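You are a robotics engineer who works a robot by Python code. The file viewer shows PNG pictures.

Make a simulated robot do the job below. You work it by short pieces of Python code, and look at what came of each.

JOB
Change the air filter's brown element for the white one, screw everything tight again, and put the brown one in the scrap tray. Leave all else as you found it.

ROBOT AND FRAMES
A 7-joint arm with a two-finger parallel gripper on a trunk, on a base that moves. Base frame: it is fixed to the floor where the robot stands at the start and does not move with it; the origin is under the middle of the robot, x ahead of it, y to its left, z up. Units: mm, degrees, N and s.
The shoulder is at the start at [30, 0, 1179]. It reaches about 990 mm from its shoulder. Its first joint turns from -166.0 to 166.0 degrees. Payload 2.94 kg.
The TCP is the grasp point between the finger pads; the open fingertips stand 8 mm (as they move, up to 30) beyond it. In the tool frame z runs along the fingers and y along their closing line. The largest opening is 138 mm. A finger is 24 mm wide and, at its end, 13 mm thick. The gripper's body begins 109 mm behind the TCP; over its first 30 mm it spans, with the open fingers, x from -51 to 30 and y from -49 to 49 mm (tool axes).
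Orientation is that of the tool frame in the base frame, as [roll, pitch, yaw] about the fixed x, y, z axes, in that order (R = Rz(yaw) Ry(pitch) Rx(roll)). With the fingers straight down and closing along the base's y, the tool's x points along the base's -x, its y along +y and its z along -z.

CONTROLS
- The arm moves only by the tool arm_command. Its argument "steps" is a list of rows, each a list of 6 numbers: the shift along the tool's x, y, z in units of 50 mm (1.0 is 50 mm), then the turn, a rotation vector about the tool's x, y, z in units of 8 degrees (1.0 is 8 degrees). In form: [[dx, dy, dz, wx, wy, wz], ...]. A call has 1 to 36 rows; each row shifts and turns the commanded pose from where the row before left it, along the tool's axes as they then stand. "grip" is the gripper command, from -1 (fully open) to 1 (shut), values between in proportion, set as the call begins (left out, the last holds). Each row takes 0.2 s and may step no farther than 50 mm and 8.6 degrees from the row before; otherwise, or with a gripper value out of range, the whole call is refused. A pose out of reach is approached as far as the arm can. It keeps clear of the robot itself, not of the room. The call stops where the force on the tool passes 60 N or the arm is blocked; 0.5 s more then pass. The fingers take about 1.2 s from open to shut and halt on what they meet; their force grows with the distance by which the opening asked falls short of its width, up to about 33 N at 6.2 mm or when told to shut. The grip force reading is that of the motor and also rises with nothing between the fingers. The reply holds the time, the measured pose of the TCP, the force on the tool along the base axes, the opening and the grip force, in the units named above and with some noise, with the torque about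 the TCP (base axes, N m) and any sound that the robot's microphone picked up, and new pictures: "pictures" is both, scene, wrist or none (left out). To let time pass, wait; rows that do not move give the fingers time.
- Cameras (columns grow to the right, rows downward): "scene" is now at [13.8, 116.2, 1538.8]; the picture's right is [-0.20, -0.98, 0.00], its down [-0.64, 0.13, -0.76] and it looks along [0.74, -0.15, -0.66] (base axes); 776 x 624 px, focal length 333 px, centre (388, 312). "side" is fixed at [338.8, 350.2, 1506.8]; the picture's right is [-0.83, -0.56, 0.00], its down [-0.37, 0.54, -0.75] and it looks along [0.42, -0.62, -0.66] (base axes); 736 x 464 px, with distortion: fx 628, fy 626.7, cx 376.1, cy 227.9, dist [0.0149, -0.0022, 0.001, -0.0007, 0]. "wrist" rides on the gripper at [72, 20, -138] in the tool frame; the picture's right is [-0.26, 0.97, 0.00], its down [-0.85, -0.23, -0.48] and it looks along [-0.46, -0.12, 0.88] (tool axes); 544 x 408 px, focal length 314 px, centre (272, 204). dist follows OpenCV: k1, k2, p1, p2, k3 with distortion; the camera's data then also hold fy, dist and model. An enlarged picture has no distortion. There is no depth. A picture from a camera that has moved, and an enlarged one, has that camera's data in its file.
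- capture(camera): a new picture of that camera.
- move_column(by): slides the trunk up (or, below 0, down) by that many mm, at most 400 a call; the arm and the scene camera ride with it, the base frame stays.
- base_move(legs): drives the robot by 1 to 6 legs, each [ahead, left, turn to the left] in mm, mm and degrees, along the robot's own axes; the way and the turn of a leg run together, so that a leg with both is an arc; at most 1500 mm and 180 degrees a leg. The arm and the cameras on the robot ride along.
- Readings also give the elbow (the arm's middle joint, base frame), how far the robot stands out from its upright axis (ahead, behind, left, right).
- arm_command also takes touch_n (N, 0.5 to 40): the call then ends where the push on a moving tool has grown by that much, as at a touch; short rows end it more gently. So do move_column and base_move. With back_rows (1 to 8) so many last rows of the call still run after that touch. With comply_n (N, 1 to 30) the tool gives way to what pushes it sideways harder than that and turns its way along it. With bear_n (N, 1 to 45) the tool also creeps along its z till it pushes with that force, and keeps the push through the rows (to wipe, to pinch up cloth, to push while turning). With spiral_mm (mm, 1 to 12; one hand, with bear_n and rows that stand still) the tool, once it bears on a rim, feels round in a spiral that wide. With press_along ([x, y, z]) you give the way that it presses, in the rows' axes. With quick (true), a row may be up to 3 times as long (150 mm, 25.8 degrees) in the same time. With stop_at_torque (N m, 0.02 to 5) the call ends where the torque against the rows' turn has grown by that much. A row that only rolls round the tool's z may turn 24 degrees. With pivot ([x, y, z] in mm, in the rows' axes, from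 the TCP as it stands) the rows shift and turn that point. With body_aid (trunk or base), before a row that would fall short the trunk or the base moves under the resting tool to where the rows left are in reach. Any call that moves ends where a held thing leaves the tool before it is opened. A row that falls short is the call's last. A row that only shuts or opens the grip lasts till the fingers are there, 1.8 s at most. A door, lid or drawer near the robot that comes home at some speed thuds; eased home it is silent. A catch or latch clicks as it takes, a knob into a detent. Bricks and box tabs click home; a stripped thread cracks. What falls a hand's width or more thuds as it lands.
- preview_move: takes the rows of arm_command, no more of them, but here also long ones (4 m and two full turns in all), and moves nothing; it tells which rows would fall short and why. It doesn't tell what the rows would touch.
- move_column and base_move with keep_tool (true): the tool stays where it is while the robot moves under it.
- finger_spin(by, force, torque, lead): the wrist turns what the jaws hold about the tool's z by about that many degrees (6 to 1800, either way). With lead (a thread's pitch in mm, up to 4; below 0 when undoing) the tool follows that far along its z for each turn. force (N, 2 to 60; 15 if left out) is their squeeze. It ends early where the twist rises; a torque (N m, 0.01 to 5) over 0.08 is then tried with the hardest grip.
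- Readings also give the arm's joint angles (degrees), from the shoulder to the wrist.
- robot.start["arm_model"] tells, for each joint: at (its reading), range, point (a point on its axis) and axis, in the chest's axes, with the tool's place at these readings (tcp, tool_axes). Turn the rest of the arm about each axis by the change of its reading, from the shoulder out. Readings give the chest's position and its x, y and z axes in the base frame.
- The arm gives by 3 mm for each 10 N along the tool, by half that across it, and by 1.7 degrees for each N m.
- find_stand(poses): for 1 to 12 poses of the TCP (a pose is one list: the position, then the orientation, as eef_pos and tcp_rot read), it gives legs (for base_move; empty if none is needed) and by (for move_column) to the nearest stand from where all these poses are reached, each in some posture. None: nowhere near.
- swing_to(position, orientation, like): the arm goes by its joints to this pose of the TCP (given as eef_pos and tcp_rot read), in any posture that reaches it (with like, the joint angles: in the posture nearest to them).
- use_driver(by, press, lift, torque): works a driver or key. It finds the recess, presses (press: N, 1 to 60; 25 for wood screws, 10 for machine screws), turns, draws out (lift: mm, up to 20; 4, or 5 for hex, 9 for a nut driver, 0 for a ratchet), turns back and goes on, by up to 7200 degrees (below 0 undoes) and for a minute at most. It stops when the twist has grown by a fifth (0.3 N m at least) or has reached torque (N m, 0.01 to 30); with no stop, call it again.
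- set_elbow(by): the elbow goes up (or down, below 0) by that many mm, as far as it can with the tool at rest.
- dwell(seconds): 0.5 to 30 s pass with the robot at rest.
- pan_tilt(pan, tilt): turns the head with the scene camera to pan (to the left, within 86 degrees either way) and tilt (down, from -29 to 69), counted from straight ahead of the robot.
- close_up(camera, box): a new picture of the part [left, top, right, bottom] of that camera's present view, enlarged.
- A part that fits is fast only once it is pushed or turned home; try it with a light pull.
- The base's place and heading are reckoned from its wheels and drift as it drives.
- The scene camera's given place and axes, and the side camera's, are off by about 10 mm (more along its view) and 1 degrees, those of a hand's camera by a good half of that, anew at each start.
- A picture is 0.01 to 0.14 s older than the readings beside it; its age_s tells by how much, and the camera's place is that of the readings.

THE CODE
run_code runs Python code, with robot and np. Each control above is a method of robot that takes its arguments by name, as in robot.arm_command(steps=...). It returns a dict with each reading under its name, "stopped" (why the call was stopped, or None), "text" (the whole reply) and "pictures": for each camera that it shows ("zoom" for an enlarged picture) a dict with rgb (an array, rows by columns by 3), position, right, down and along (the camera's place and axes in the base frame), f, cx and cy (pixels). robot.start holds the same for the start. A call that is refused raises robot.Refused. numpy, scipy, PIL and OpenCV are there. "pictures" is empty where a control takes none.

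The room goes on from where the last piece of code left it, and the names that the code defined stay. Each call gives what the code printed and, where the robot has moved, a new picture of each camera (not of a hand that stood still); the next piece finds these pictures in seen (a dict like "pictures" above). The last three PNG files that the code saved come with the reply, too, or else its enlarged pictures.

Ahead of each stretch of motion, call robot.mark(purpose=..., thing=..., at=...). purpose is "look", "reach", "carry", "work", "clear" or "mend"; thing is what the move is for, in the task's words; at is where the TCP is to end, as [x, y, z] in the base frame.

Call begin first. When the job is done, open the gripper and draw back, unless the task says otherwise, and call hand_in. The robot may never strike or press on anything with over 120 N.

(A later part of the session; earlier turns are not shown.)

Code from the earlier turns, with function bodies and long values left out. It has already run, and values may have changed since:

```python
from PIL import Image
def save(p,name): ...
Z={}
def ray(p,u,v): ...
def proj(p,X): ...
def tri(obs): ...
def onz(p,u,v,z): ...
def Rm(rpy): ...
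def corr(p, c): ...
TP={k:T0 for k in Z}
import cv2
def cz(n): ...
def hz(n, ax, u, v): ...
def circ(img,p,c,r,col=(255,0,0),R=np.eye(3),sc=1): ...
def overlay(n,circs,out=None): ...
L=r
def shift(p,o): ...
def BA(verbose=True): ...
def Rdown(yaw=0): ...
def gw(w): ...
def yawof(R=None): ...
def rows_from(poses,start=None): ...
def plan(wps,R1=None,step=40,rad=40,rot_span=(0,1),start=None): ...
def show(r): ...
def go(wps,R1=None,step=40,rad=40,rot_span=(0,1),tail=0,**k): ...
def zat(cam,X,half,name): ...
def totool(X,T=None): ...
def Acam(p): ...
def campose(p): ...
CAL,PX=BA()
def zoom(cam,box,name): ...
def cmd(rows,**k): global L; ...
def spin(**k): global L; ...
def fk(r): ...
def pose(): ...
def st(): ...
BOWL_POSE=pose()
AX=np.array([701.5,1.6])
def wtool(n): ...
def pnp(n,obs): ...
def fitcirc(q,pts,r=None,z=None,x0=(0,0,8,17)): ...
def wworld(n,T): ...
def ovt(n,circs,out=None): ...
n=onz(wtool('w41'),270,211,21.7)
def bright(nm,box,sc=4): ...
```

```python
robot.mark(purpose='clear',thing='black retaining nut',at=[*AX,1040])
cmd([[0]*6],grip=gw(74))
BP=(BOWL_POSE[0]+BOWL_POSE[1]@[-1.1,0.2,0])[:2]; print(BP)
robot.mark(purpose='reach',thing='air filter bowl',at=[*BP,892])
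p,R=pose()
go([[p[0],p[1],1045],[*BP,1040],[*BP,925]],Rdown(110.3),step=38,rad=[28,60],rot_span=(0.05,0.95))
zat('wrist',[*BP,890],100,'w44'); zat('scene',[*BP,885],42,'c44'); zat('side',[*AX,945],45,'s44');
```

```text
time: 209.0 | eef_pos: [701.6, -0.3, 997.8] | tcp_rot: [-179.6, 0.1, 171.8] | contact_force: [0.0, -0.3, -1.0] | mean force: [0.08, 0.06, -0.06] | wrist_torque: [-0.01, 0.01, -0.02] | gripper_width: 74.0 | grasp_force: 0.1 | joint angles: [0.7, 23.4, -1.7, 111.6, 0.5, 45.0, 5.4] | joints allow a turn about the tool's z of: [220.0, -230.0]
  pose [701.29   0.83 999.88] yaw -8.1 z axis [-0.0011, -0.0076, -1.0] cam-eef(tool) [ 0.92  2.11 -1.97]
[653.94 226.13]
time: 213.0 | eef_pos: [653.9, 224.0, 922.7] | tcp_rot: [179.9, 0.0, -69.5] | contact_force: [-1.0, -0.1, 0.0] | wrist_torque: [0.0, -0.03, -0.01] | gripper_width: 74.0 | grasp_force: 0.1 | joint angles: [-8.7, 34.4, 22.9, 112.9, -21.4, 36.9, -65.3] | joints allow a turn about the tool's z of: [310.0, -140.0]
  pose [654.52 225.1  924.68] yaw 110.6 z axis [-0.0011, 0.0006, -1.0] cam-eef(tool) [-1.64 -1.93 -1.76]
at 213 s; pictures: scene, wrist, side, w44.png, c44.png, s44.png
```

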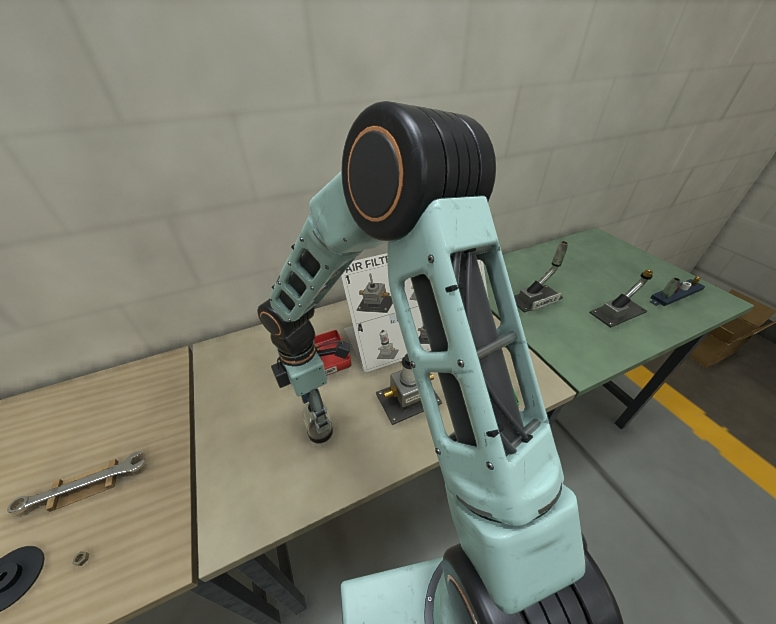

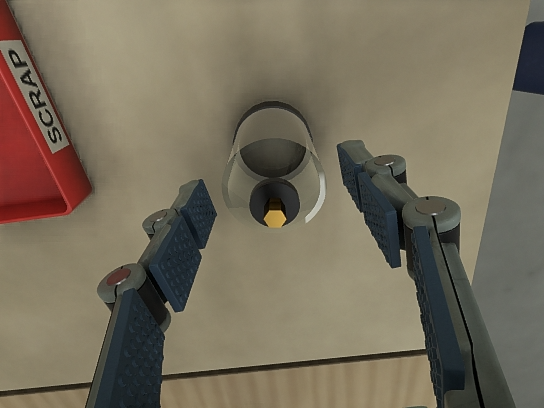

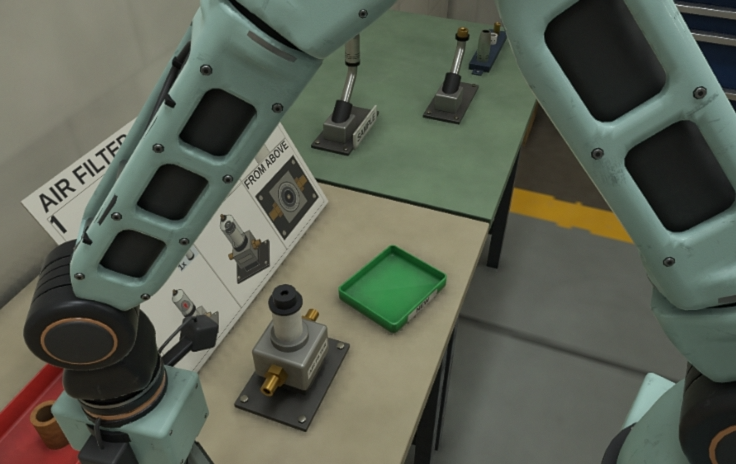

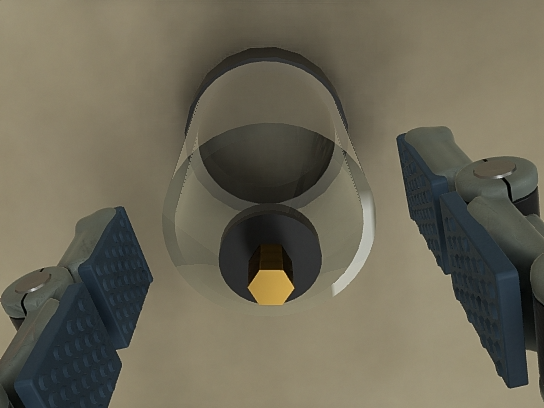

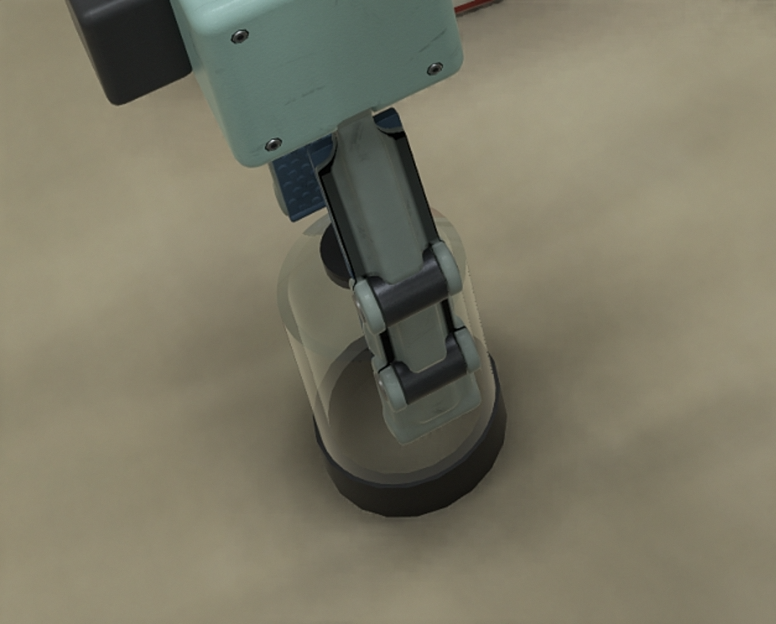

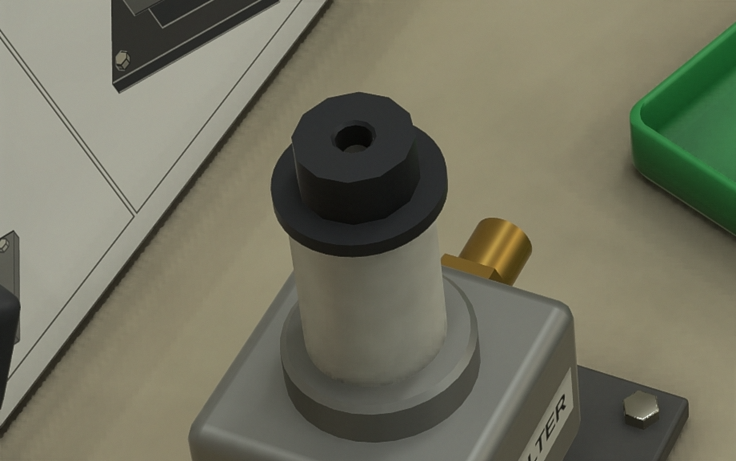

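```python
for z in (-14.5,-13.5,-12.5): print(onz(wtool('w44'),271,287,z))
print(fitcirc(wtool('w44'),[(219,258),(321.5,258),(270,213)],r=12,x0=(0,0,0,12)))
print(fitcirc(wtool('w21'),[(226,274),(322,274),(274,236)],r=12,x0=(0,0,-33,12)))
print(fitcirc(wtool('w23'),[(228,282),(326,282),(277,244)],r=12,x0=(0,0,-33,12)))
n=onz(wtool('w44'),271,287,-13.5)
ovt('w44',[(n+[0,0,13],12),(n+[0,0,120],28.6),(n+[0,0,101],28.6),(n+[0,0,30],27)])
```

```text
[  2.05   0.78 -14.5 ]
[  1.47   0.64 -13.5 ]
[  0.88   0.5  -12.5 ]
(array([ 1.04,  0.53, -0.37, 12.  ]), 9.88430159210853e-09)
(array([ -2.62,  -0.39, -32.78,  12.  ]), 1.894733848094625e-08)
(array([ -0.22,   0.76, -34.21,  12.  ]), 1.1652224060008212e-08)
at 213 s; pictures: w44o.png
```

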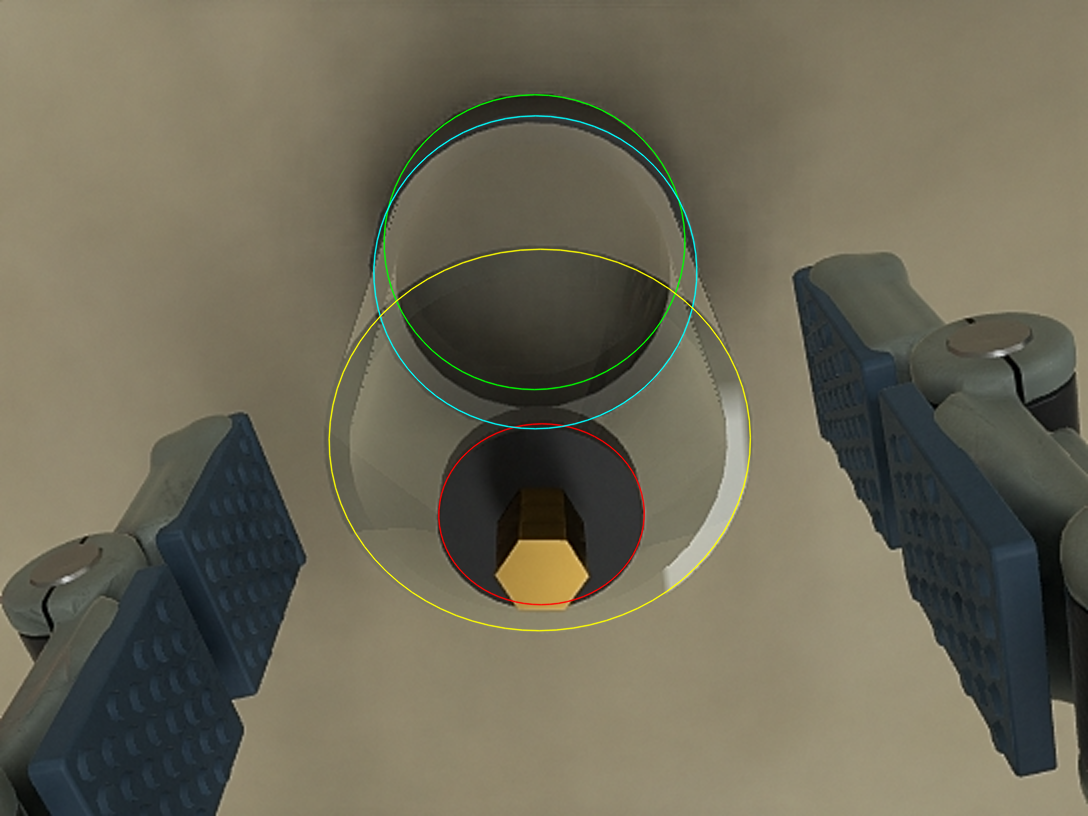

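```python
p,R=pose(); tgt=p+R@[1.3,0.6,33]
robot.mark(purpose='reach',thing='air filter bowl',at=[float(x) for x in tgt])
go([tgt],R,step=16,grip=gw(64))
cmd([[0]*6],grip=1)
assert 50<L['gripper_width']<56
robot.mark(purpose='carry',thing='air filter bowl',at=[*AX,977])
p,R=pose()
go([[p[0],p[1],1092],[*AX,1092],[*AX,1062]],Rdown(110),step=40,rad=[100,26])
zat('wrist',[*AX,1050],120,'w45'); zat('side',[*AX,1000],50,'s45');zat('scene',[*AX,1000],40,'c45');
```

```text
time: 213.9 | eef_pos: [653.1, 224.6, 891.4] | tcp_rot: [179.8, 0.0, -69.5] | contact_force: [-0.1, 0.6, -0.4] | wrist_torque: [0.0, -0.01, 0.01] | gripper_width: 63.7 | grasp_force: 0.1 | joint angles: [-10.4, 38.2, 20.8, 113.1, -23.6, 33.0, -63.5] | joints allow a turn about the tool's z of: [310.0, -140.0]
  pose [653.59 224.71 893.21] yaw 110.6 z axis [-0.0008, 0.0016, -1.0] cam-eef(tool) [ 0.13 -1.   -1.43]
time: 215.0 | eef_pos: [653.1, 224.5, 891.5] | tcp_rot: [179.8, 0.0, -69.5] | contact_force: [0.5, 0.4, 0.0] | mean force: [0.02, 0.17, 0.05] | wrist_torque: [0.02, -0.01, -0.03] | gripper_width: 53.1 | grasp_force: 32.6 | joint angles: [-10.4, 38.1, 20.7, 113.1, -23.6, 33.0, -63.5] | joints allow a turn about the tool's z of: [310.0, -140.0]
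  pose [653.57 224.58 893.27] yaw 110.6 z axis [-0.0004, 0.0019, -1.0] cam-eef(tool) [ 0.17 -0.94 -1.34]
time: 218.0 | eef_pos: [701.6, 1.7, 1061.1] | tcp_rot: [-179.7, 0.0, -70.0] | contact_force: [0.4, 0.2, -0.2] | wrist_torque: [-0.03, -0.03, -0.01] | gripper_width: 53.1 | grasp_force: 32.1 | joint angles: [20.8, 18.7, 22.1, 108.5, -8.4, 54.1, -104.9] | joints allow a turn about the tool's z of: [340.0, -110.0]
  pose [ 701.69    2.63 1062.36] yaw 110.0 z axis [0.0074, 0.0036, -1.0] cam-eef(tool) [-1.7  -0.83 -0.32]
at 218 s; pictures: scene, wrist, side, w45.png, s45.png, c45.png
```

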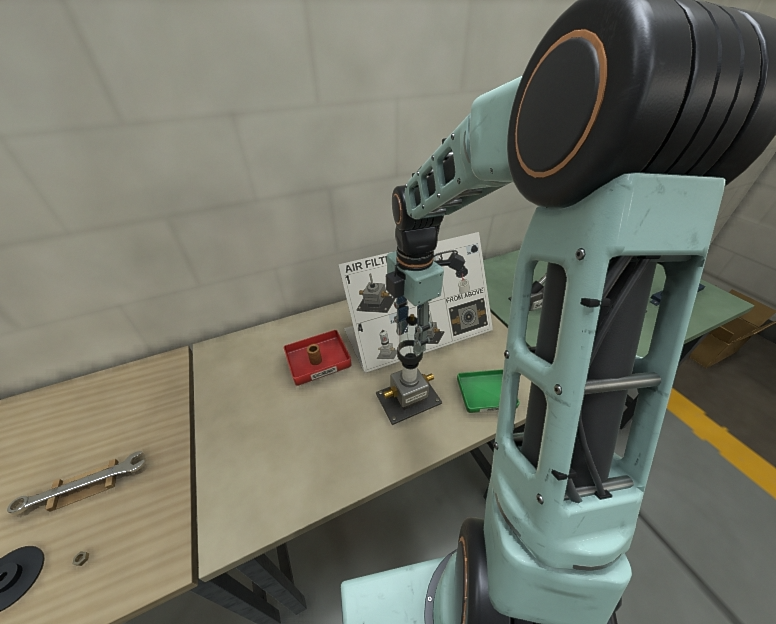

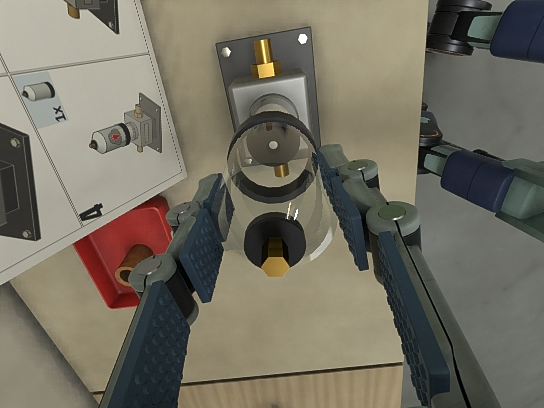

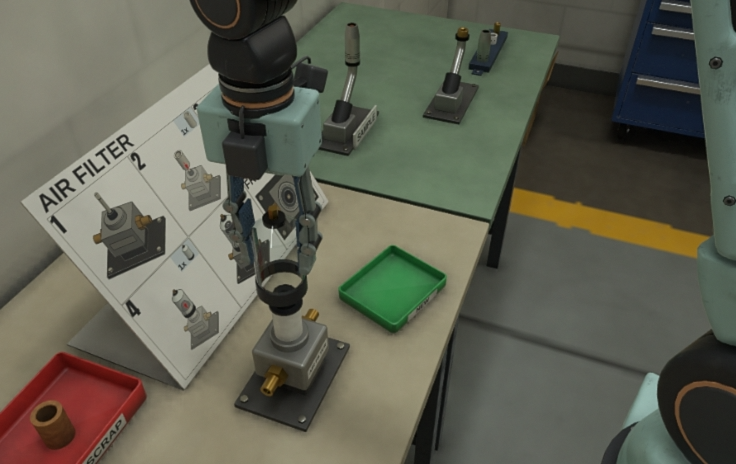

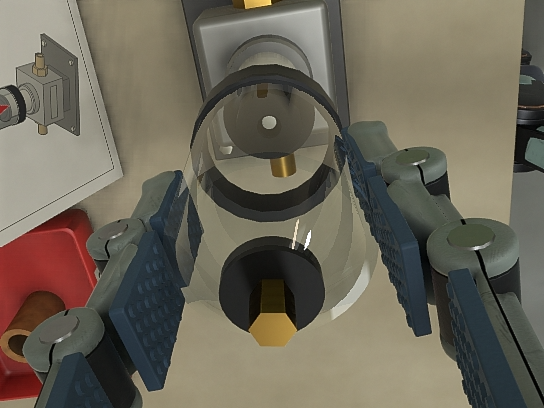

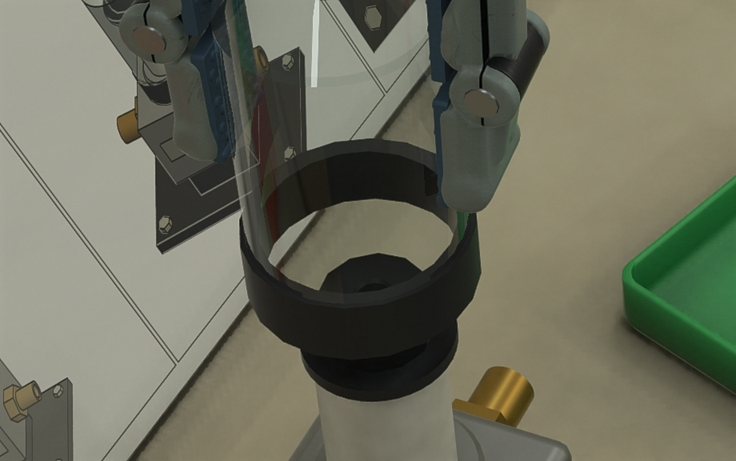

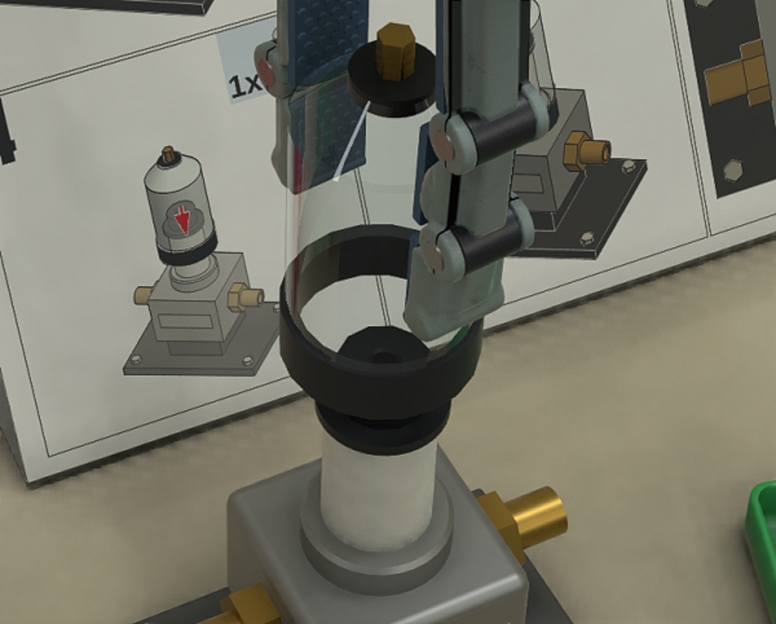

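```python
for n,a,b in [('c45',(280,342),(480,345)),('c45',(279,300),(483,300)),('s45',(245,283),(481,266)),('s45',(238.5,228),(479,214))]:
    A_,B_=hz(n,AX,*a),hz(n,AX,*b); print(n,A_,B_,(A_[1]+B_[1])/2)
print('tip',hz('c45',AX,396,32))
Z['w45f']=dict(seen['wrist'],cam='wrist',stand=1);TP['w45f']=TP['w45']
o,d=ray(Z['w45'],269,123)
T=pnp('w45f',[(PX['bD'],226.4,52),(PX['bA'],302.5,38.8),([*AX,971.6],*proj(Z['w45f'],o+200*d))])
print(T[1][:,2].tolist())
tip=onz(wtool('w45'),273.5,330,-45.3); print(tip)
B=T[0]+T[1]@(tip+[0,0,120]); print(B,T[0]+T[1]@tip)
overlay('c45',[(B,28.8),(B+[0,0,19],28.8),(T[0]+T[1]@tip,5)]);overlay('s45',[(B,28.8),(B+[0,0,19],28.8)]);ovt('w45',[(tip+[0,0,13],12),(tip+[0,0,120],28.8),(tip+[0,0,120],24.5)])
```

```text
c45 (np.float64(985.8), 30.3) (np.float64(989.2), -27.2) 1.5500000000000007
c45 (np.float64(1003.8), 30.7) (np.float64(1008.3), -27.0) 1.8499999999999996
s45 (np.float64(990.0), 31.2) (np.float64(983.9), -27.1) 2.049999999999999
s45 (np.float64(1009.2), 30.6) (np.float64(1002.5), -27.8) 1.4000000000000004
tip (np.float64(1106.7), 1.1)
pnp [ 700.98    3.31 1062.01] [-0.71  0.67 -0.35  0.1   0.06 -0.01] [ 0.   0.6  0.5  0.6 -0.1 -0.7]
[0.0062923407994648845, 0.005352573720096565, -0.9999658776187494]
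[  0.77   0.34 -45.3 ]
[701.4    2.86 987.31] [ 700.64    2.22 1107.3 ]
at 218 s; pictures: c45o.png, s45o.png, w45o.png
```

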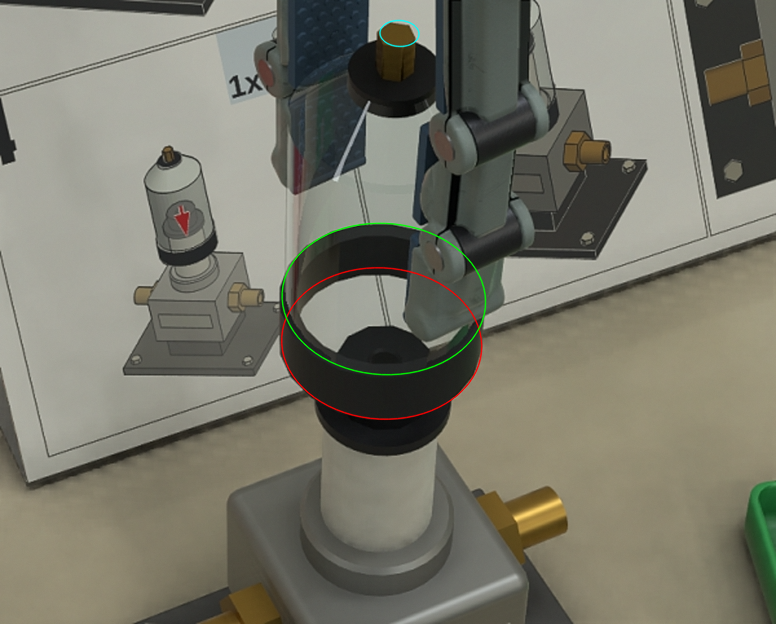

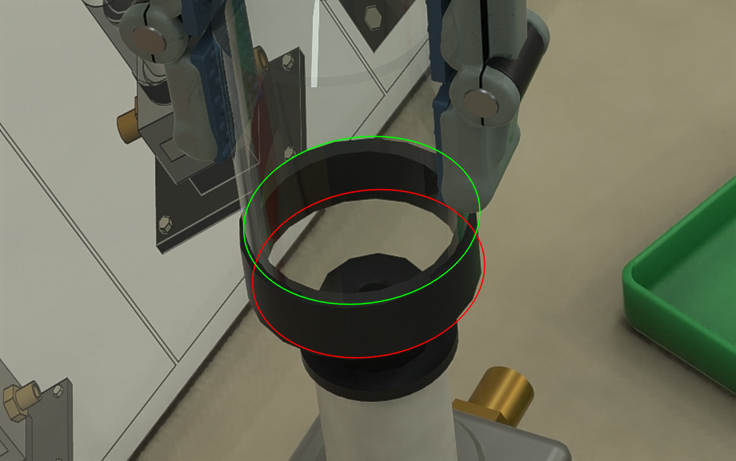

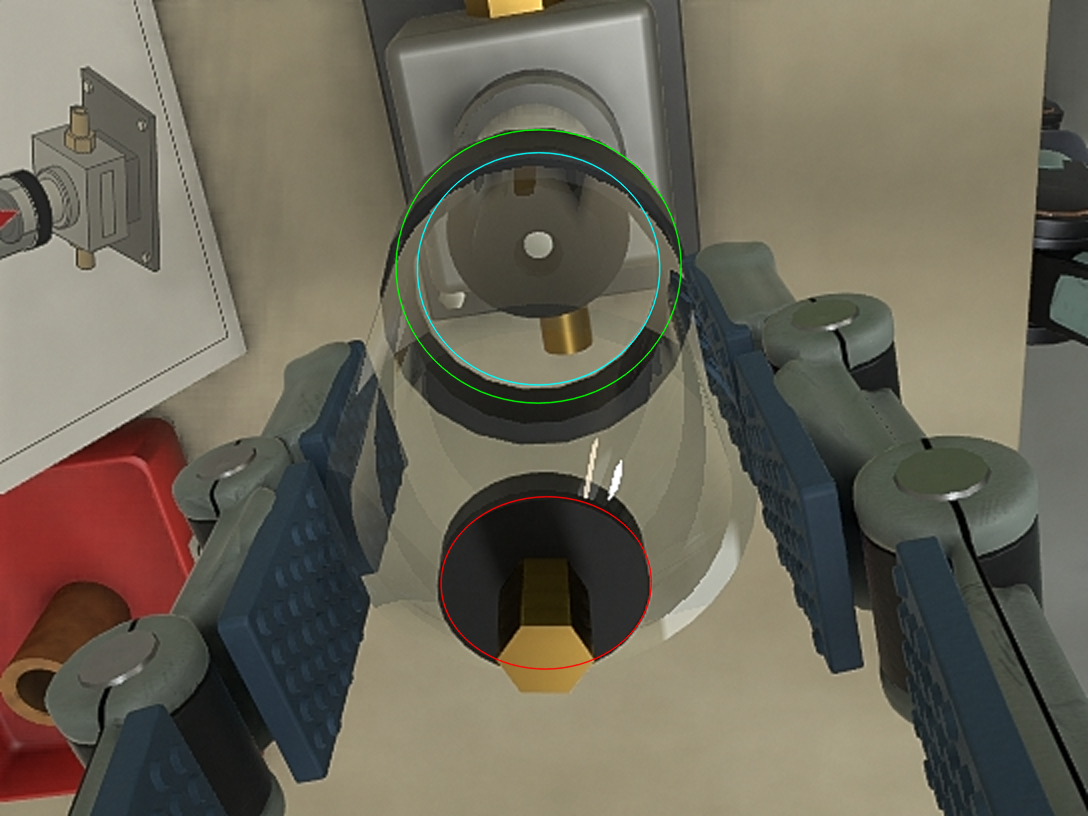

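```python
BL=np.array([0.55,0.1,74.7])
R1=Rdown(110)
robot.mark(purpose='carry',thing='air filter bowl',at=[*AX,978])
print(T[0]+T[1]@BL)
w=[np.array([*AX,z])-R1@BL for z in (976,915)]
cmd(plan(w,R1,step=18,rad=5,rot_span=(0,0.2),start=T))
zat('wrist',[*AX,960],120,'w46'); zat('side',[*AX,935],45,'s46');zat('scene',[*AX,960],40,'c46');
overlay('c46',[([*AX,915],28.8),([*AX,934],28.8),([*AX,1035],5)]);overlay('s46',[([*AX,915],28.8),([*AX,934],28.8)])
```

```text
[701.55   3.15 987.31]
time: 219.7 | eef_pos: [700.6, 0.2, 988.4] | tcp_rot: [179.6, -0.2, -70.5] | contact_force: [-0.6, 0.1, -0.9] | wrist_torque: [0.01, -0.03, 0.0] | gripper_width: 53.1 | grasp_force: 33.0 | joint angles: [18.6, 25.8, 20.0, 112.1, -12.6, 44.5, -101.0] | joints allow a turn about the tool's z of: [330.0, -110.0]
  pose [700.81   1.19 990.18] yaw 109.5 z axis [-0.0017, -0.0033, -1.0] cam-eef(tool) [-1.72 -1.04 -1.37]
at 220 s; pictures: scene, wrist, side, c46.png, c46o.png, s46o.png
```

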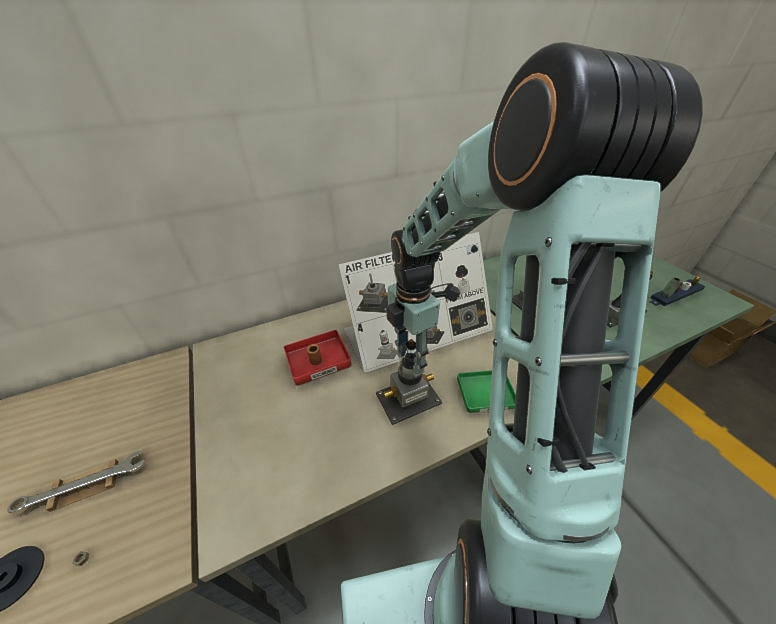

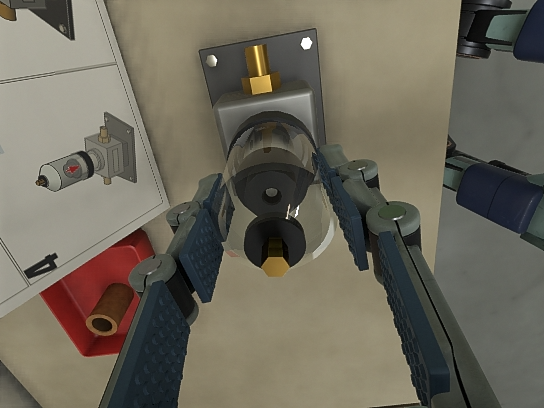

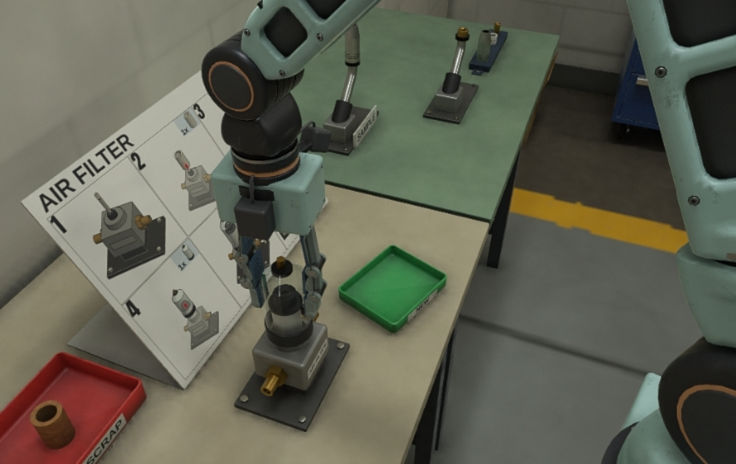

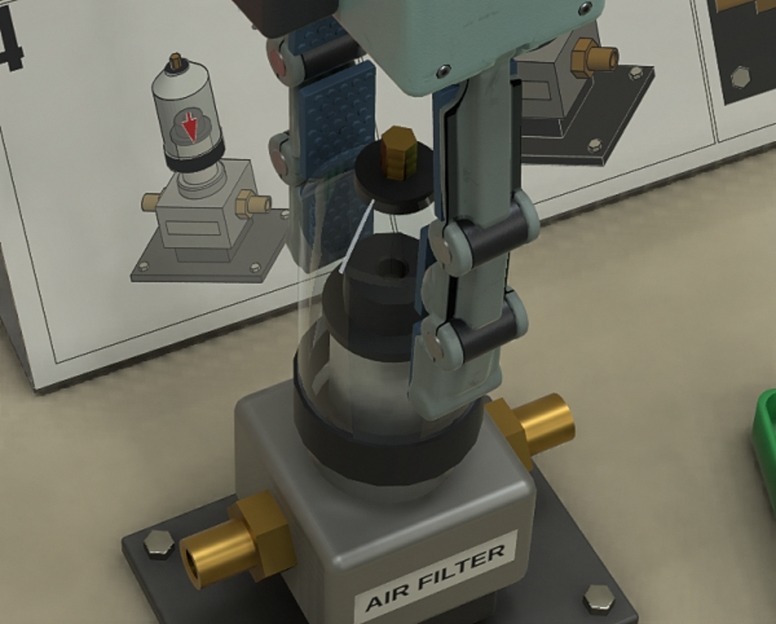

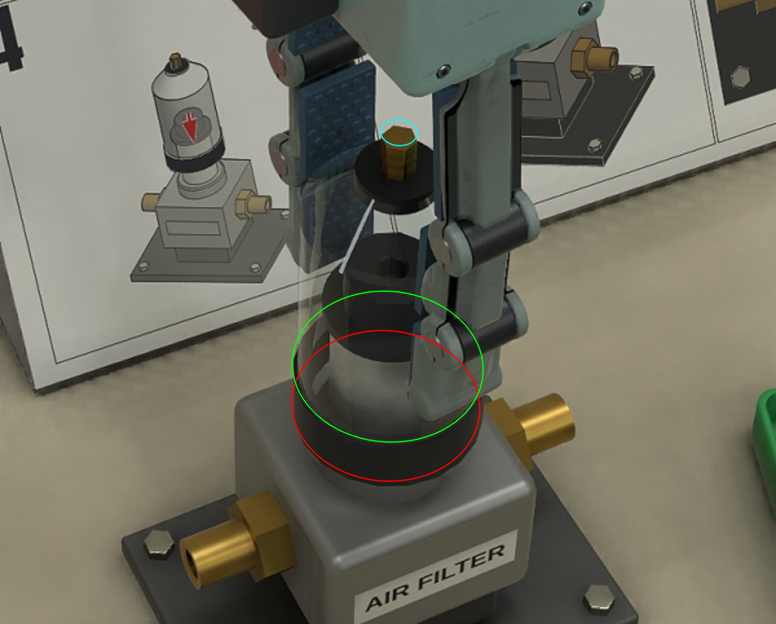

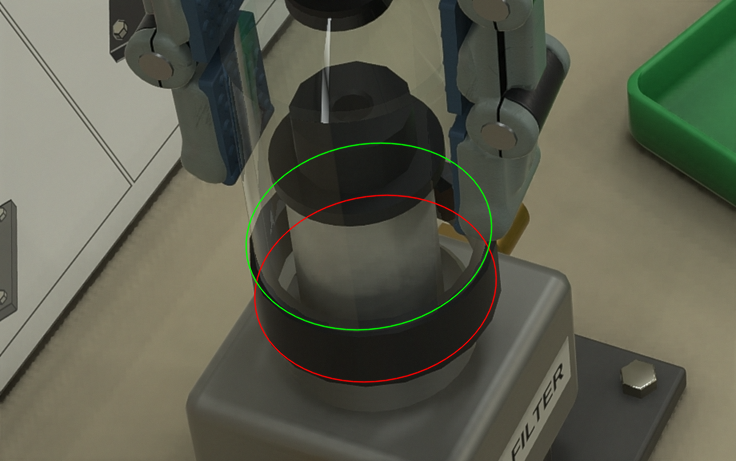

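```python
robot.mark(purpose='carry',thing='air filter bowl',at=[*AX,978])
p,R=pose()
ps=[(p+[1.0,0.1,-d],R) for d in (1.5,3,4.5,6,7.5,9,10.5,12,13.5,15,16.5,18)]
cmd(rows_from(ps),touch_n=6)
zat('side',[*AX,935],45,'s47');zat('scene',[*AX,960],40,'c47');
```

```text
time: 222.1 | eef_pos: [701.5, 1.1, 977.9] | tcp_rot: [179.7, -0.1, -70.5] | contact_force: [0.0, 2.8, 0.2] | wrist_torque: [0.0, -0.04, -0.01] | gripper_width: 53.1 | grasp_force: 32.7 | joint angles: [18.4, 27.0, 19.7, 112.2, -13.1, 43.1, -100.7] | joints allow a turn about the tool's z of: [330.0, -110.0] | stopped in row 10: the force on the tool changed by as much as was asked; the commanded pose now lies on the row's line, as far along as the tool got
  pose [701.45   1.35 980.1 ] yaw 109.7 z axis [-0.0027, -0.0016, -1.0] cam-eef(tool) [-0.5  -0.06 -2.19]
at 222 s; pictures: scene, wrist, side, s47.png, c47.png
```

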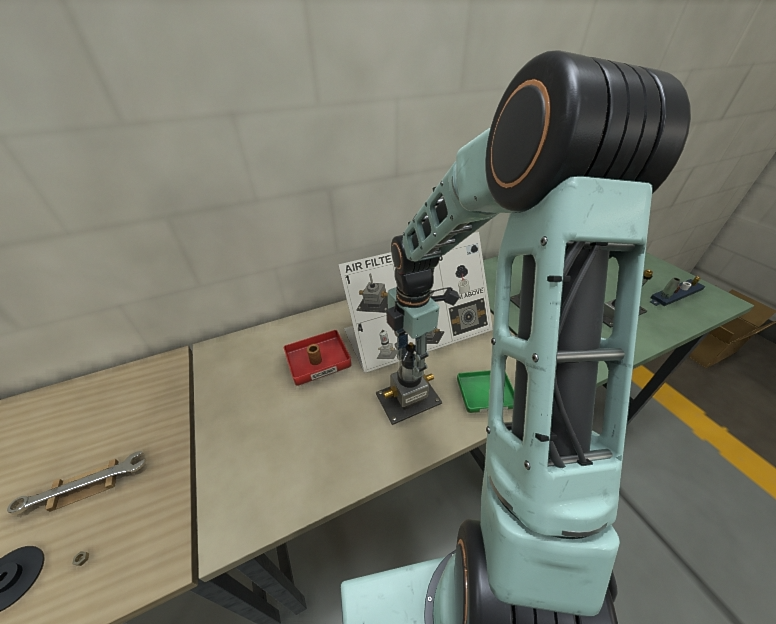

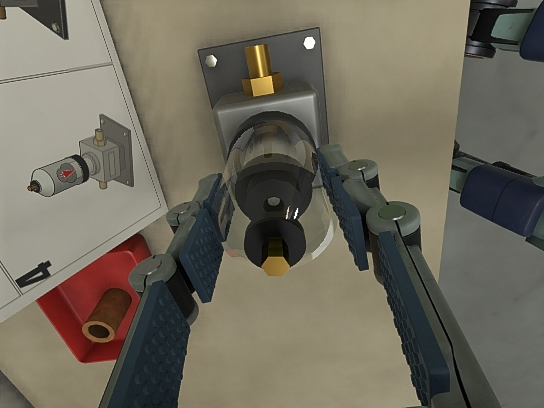

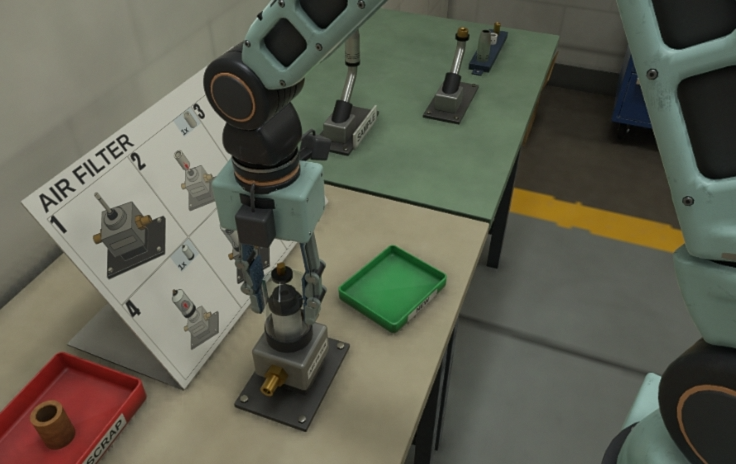

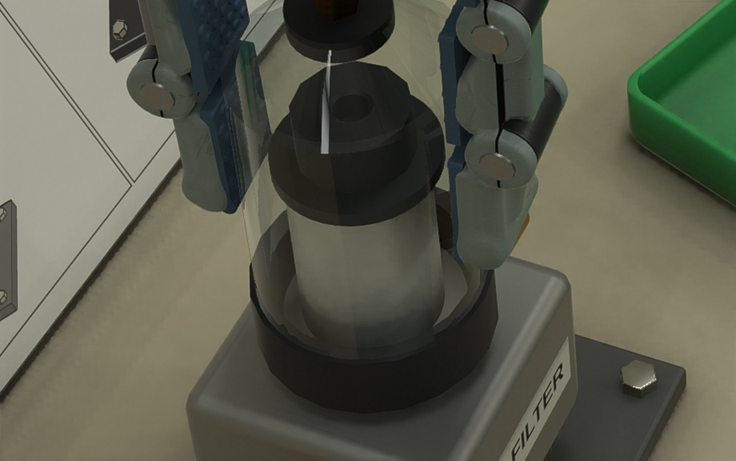

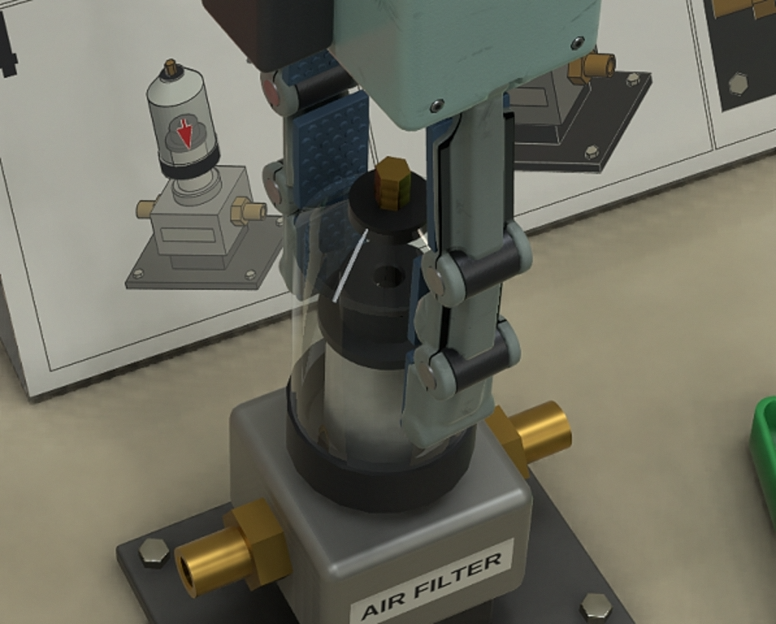

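```python
print(hz('c47',AX,393,167), 'was',hz('c20',AX,388.5,313))
robot.mark(purpose='work',thing='air filter bowl',at=[*AX,973])
spin(by=1500,lead=2,force=20,torque=0.6)
zat('side',[*AX,960],70,'s48');zoom('scene',[370,340,450,425],'c48');zat('wrist',[*AX,970],130,'w48');
```

```text
(np.float64(1023.7), 0.1) was (np.float64(1016.8), -0.2)
time: 265.4 | eef_pos: [701.2, 0.4, 971.8] | tcp_rot: [-179.6, -0.1, 155.0] | contact_force: [-1.0, 0.4, 0.1] | mean force: [-0.15, 0.23, 0.12] | wrist_torque: [0.01, 0.01, 0.01] | gripper_width: 67.0 | grasp_force: 0.0 | joint angles: [-7.1, 27.0, -11.1, 112.3, 7.2, 41.8, 16.7] | fingers rolled: 1078.0 | strokes: 8 | stopped: the twist at the wrist rose to the torque asked for
  pose [701.86   1.24 974.26] yaw -25.1 z axis [-0.0045, -0.0057, -1.0] cam-eef(tool) [-0.48  2.04 -2.74]
at 265 s; pictures: scene, wrist, side, s48.png, c48.png, w48.png
```

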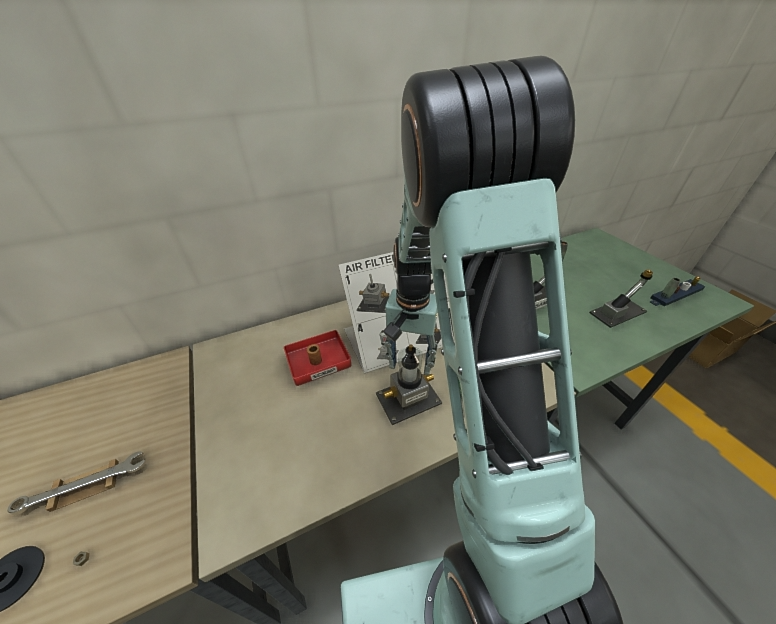

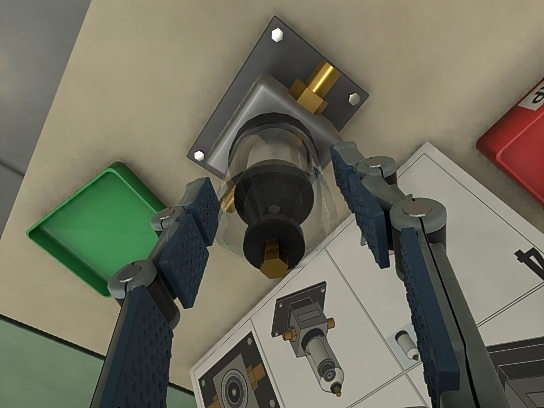

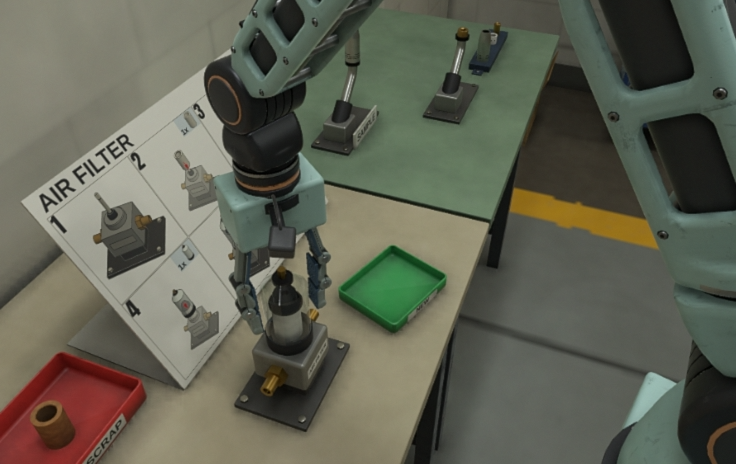

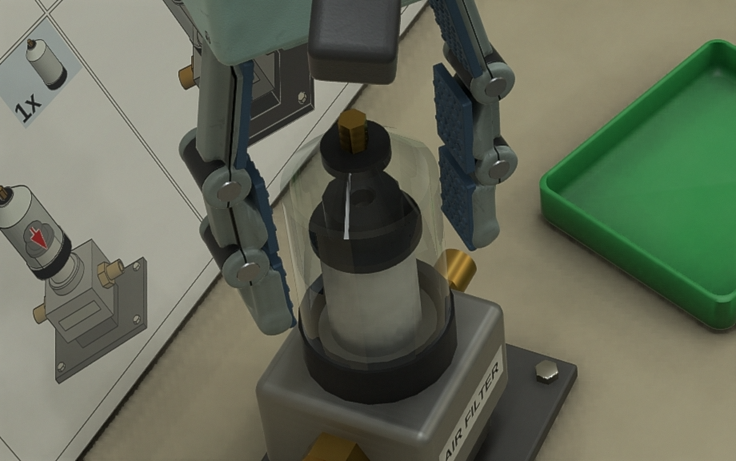

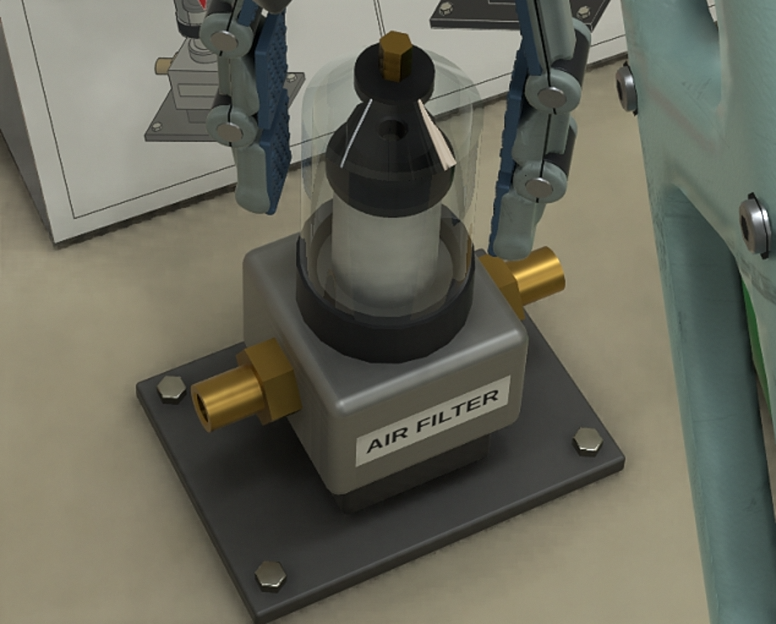

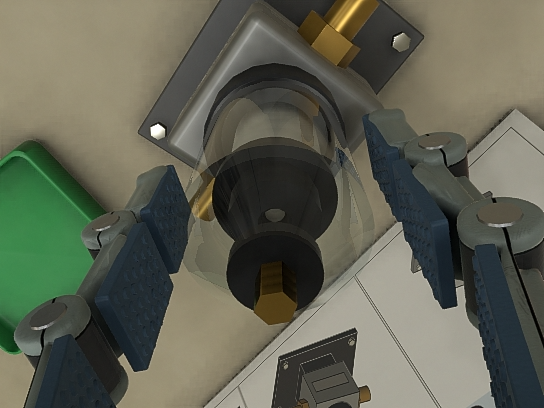

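```python
zoom('side',[225,255,345,375],'s49')
Image.fromarray(np.hstack([bright('s1',[250,20,510,420],2),bright('s49',[250,20,510,420],2)])).save('cmp3.png')
for n in ('s1','s49'):
    g=Z[n]['rgb'].astype(float).mean(2)[370:400,365:400].mean(1); d=np.diff(g); i=d.argmax(); w=d[i-2:i+3]; print(n,'ring foot row',370.5+(np.arange(i-2,i+3)*w).sum()/w.sum())
```

```text
s1 ring foot row 386.1934073326606
s49 ring foot row 386.2251908396947
at 265 s; pictures: s49.png, cmp3.png
```

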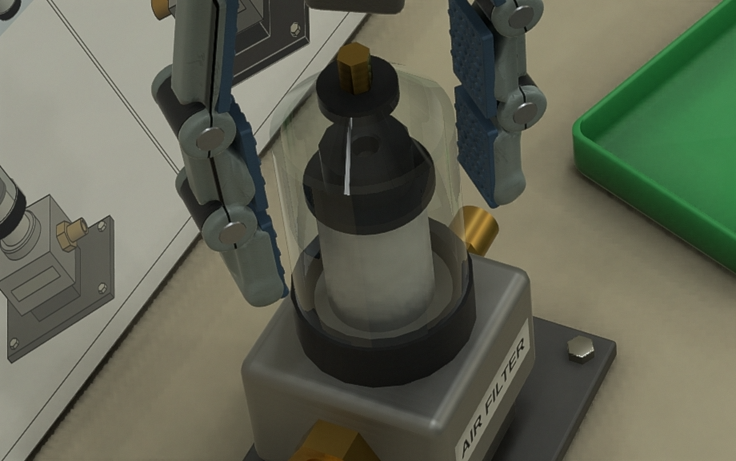

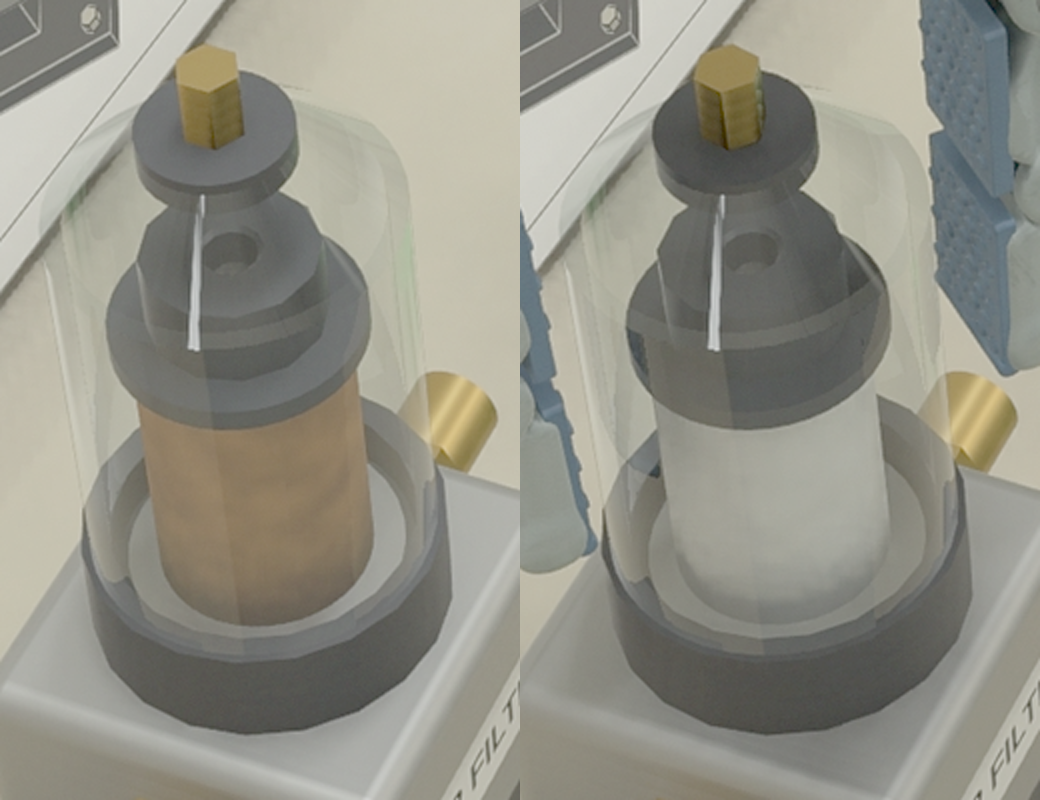

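```python
robot.mark(purpose='clear',thing='air filter bowl',at=[620,-30,1140])
p,R=pose()
go([[p[0],p[1],1120],[620,-30,1140]],R,step=40,rad=50,grip=-1)
zoom('scene',[270,300,530,450],'c50');zoom('side',[0,200,460,464],'s50');
```

```text
time: 267.4 | eef_pos: [620.4, -31.6, 1136.2] | tcp_rot: [-179.8, 0.0, 154.9] | contact_force: [0.3, 0.4, 0.2] | wrist_torque: [0.01, -0.01, 0.0] | gripper_width: 137.4 | grasp_force: 0.0 | joint angles: [-6.8, 1.1, -14.6, 116.0, 0.1, 62.9, 17.1] | joints allow a turn about the tool's z of: [150.0, -190.0]
  pose [ 620.24  -30.69 1138.1 ] yaw -25.1 z axis [-0.0009, -0.0051, -1.0] cam-eef(tool) [ 1.06  1.49 -1.6 ]
at 267 s; pictures: scene, wrist, side, c50.png, s50.png
```

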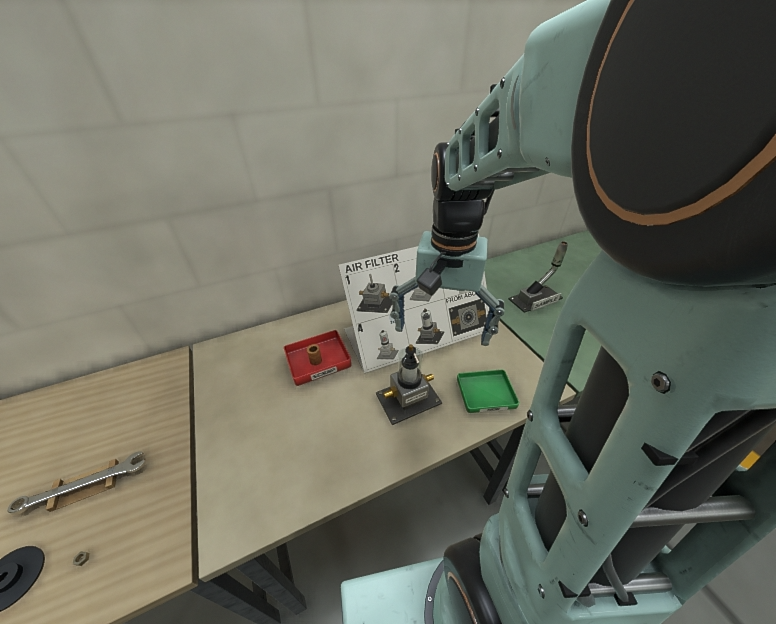

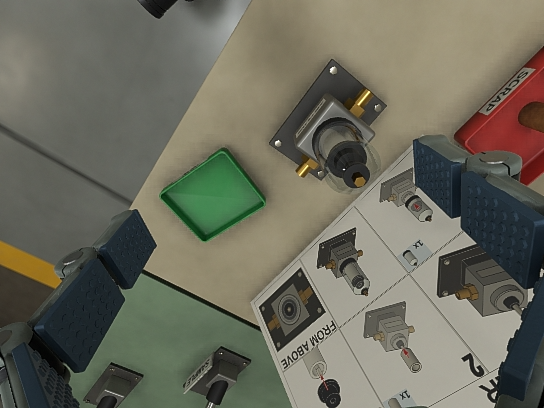

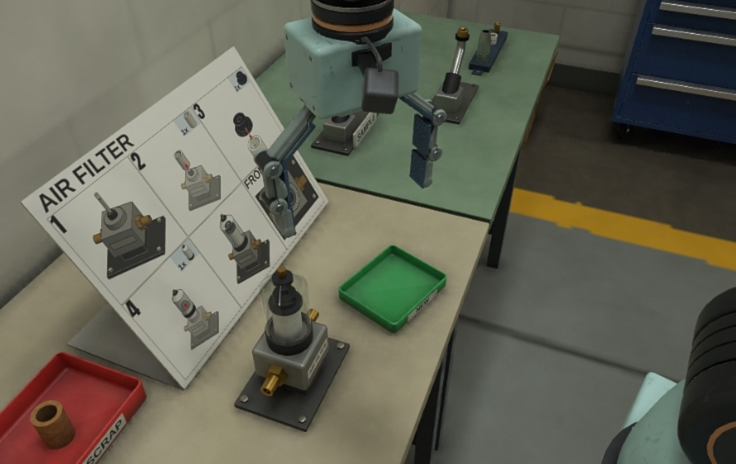

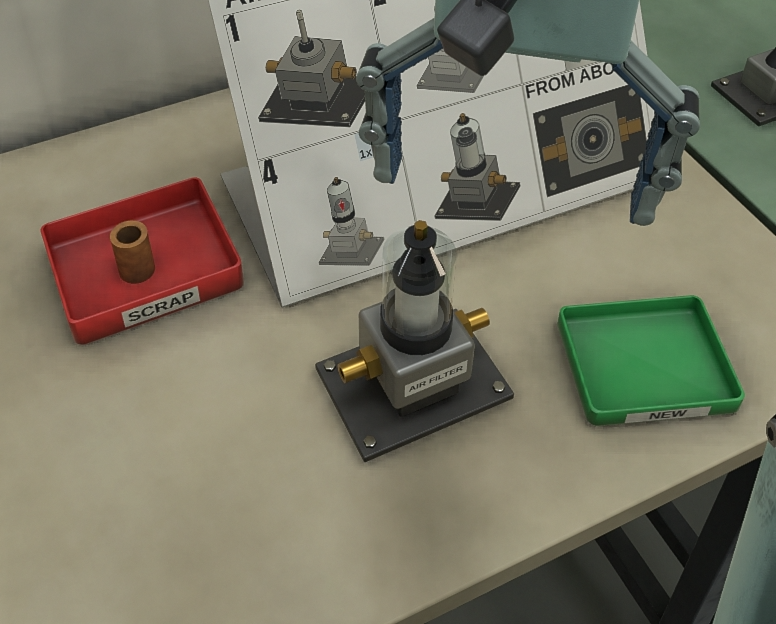

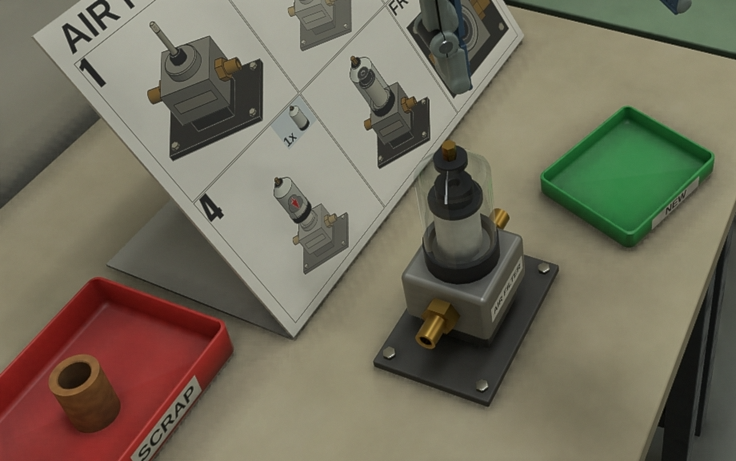

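Request:
hand_in()

```text
Handed in.
```

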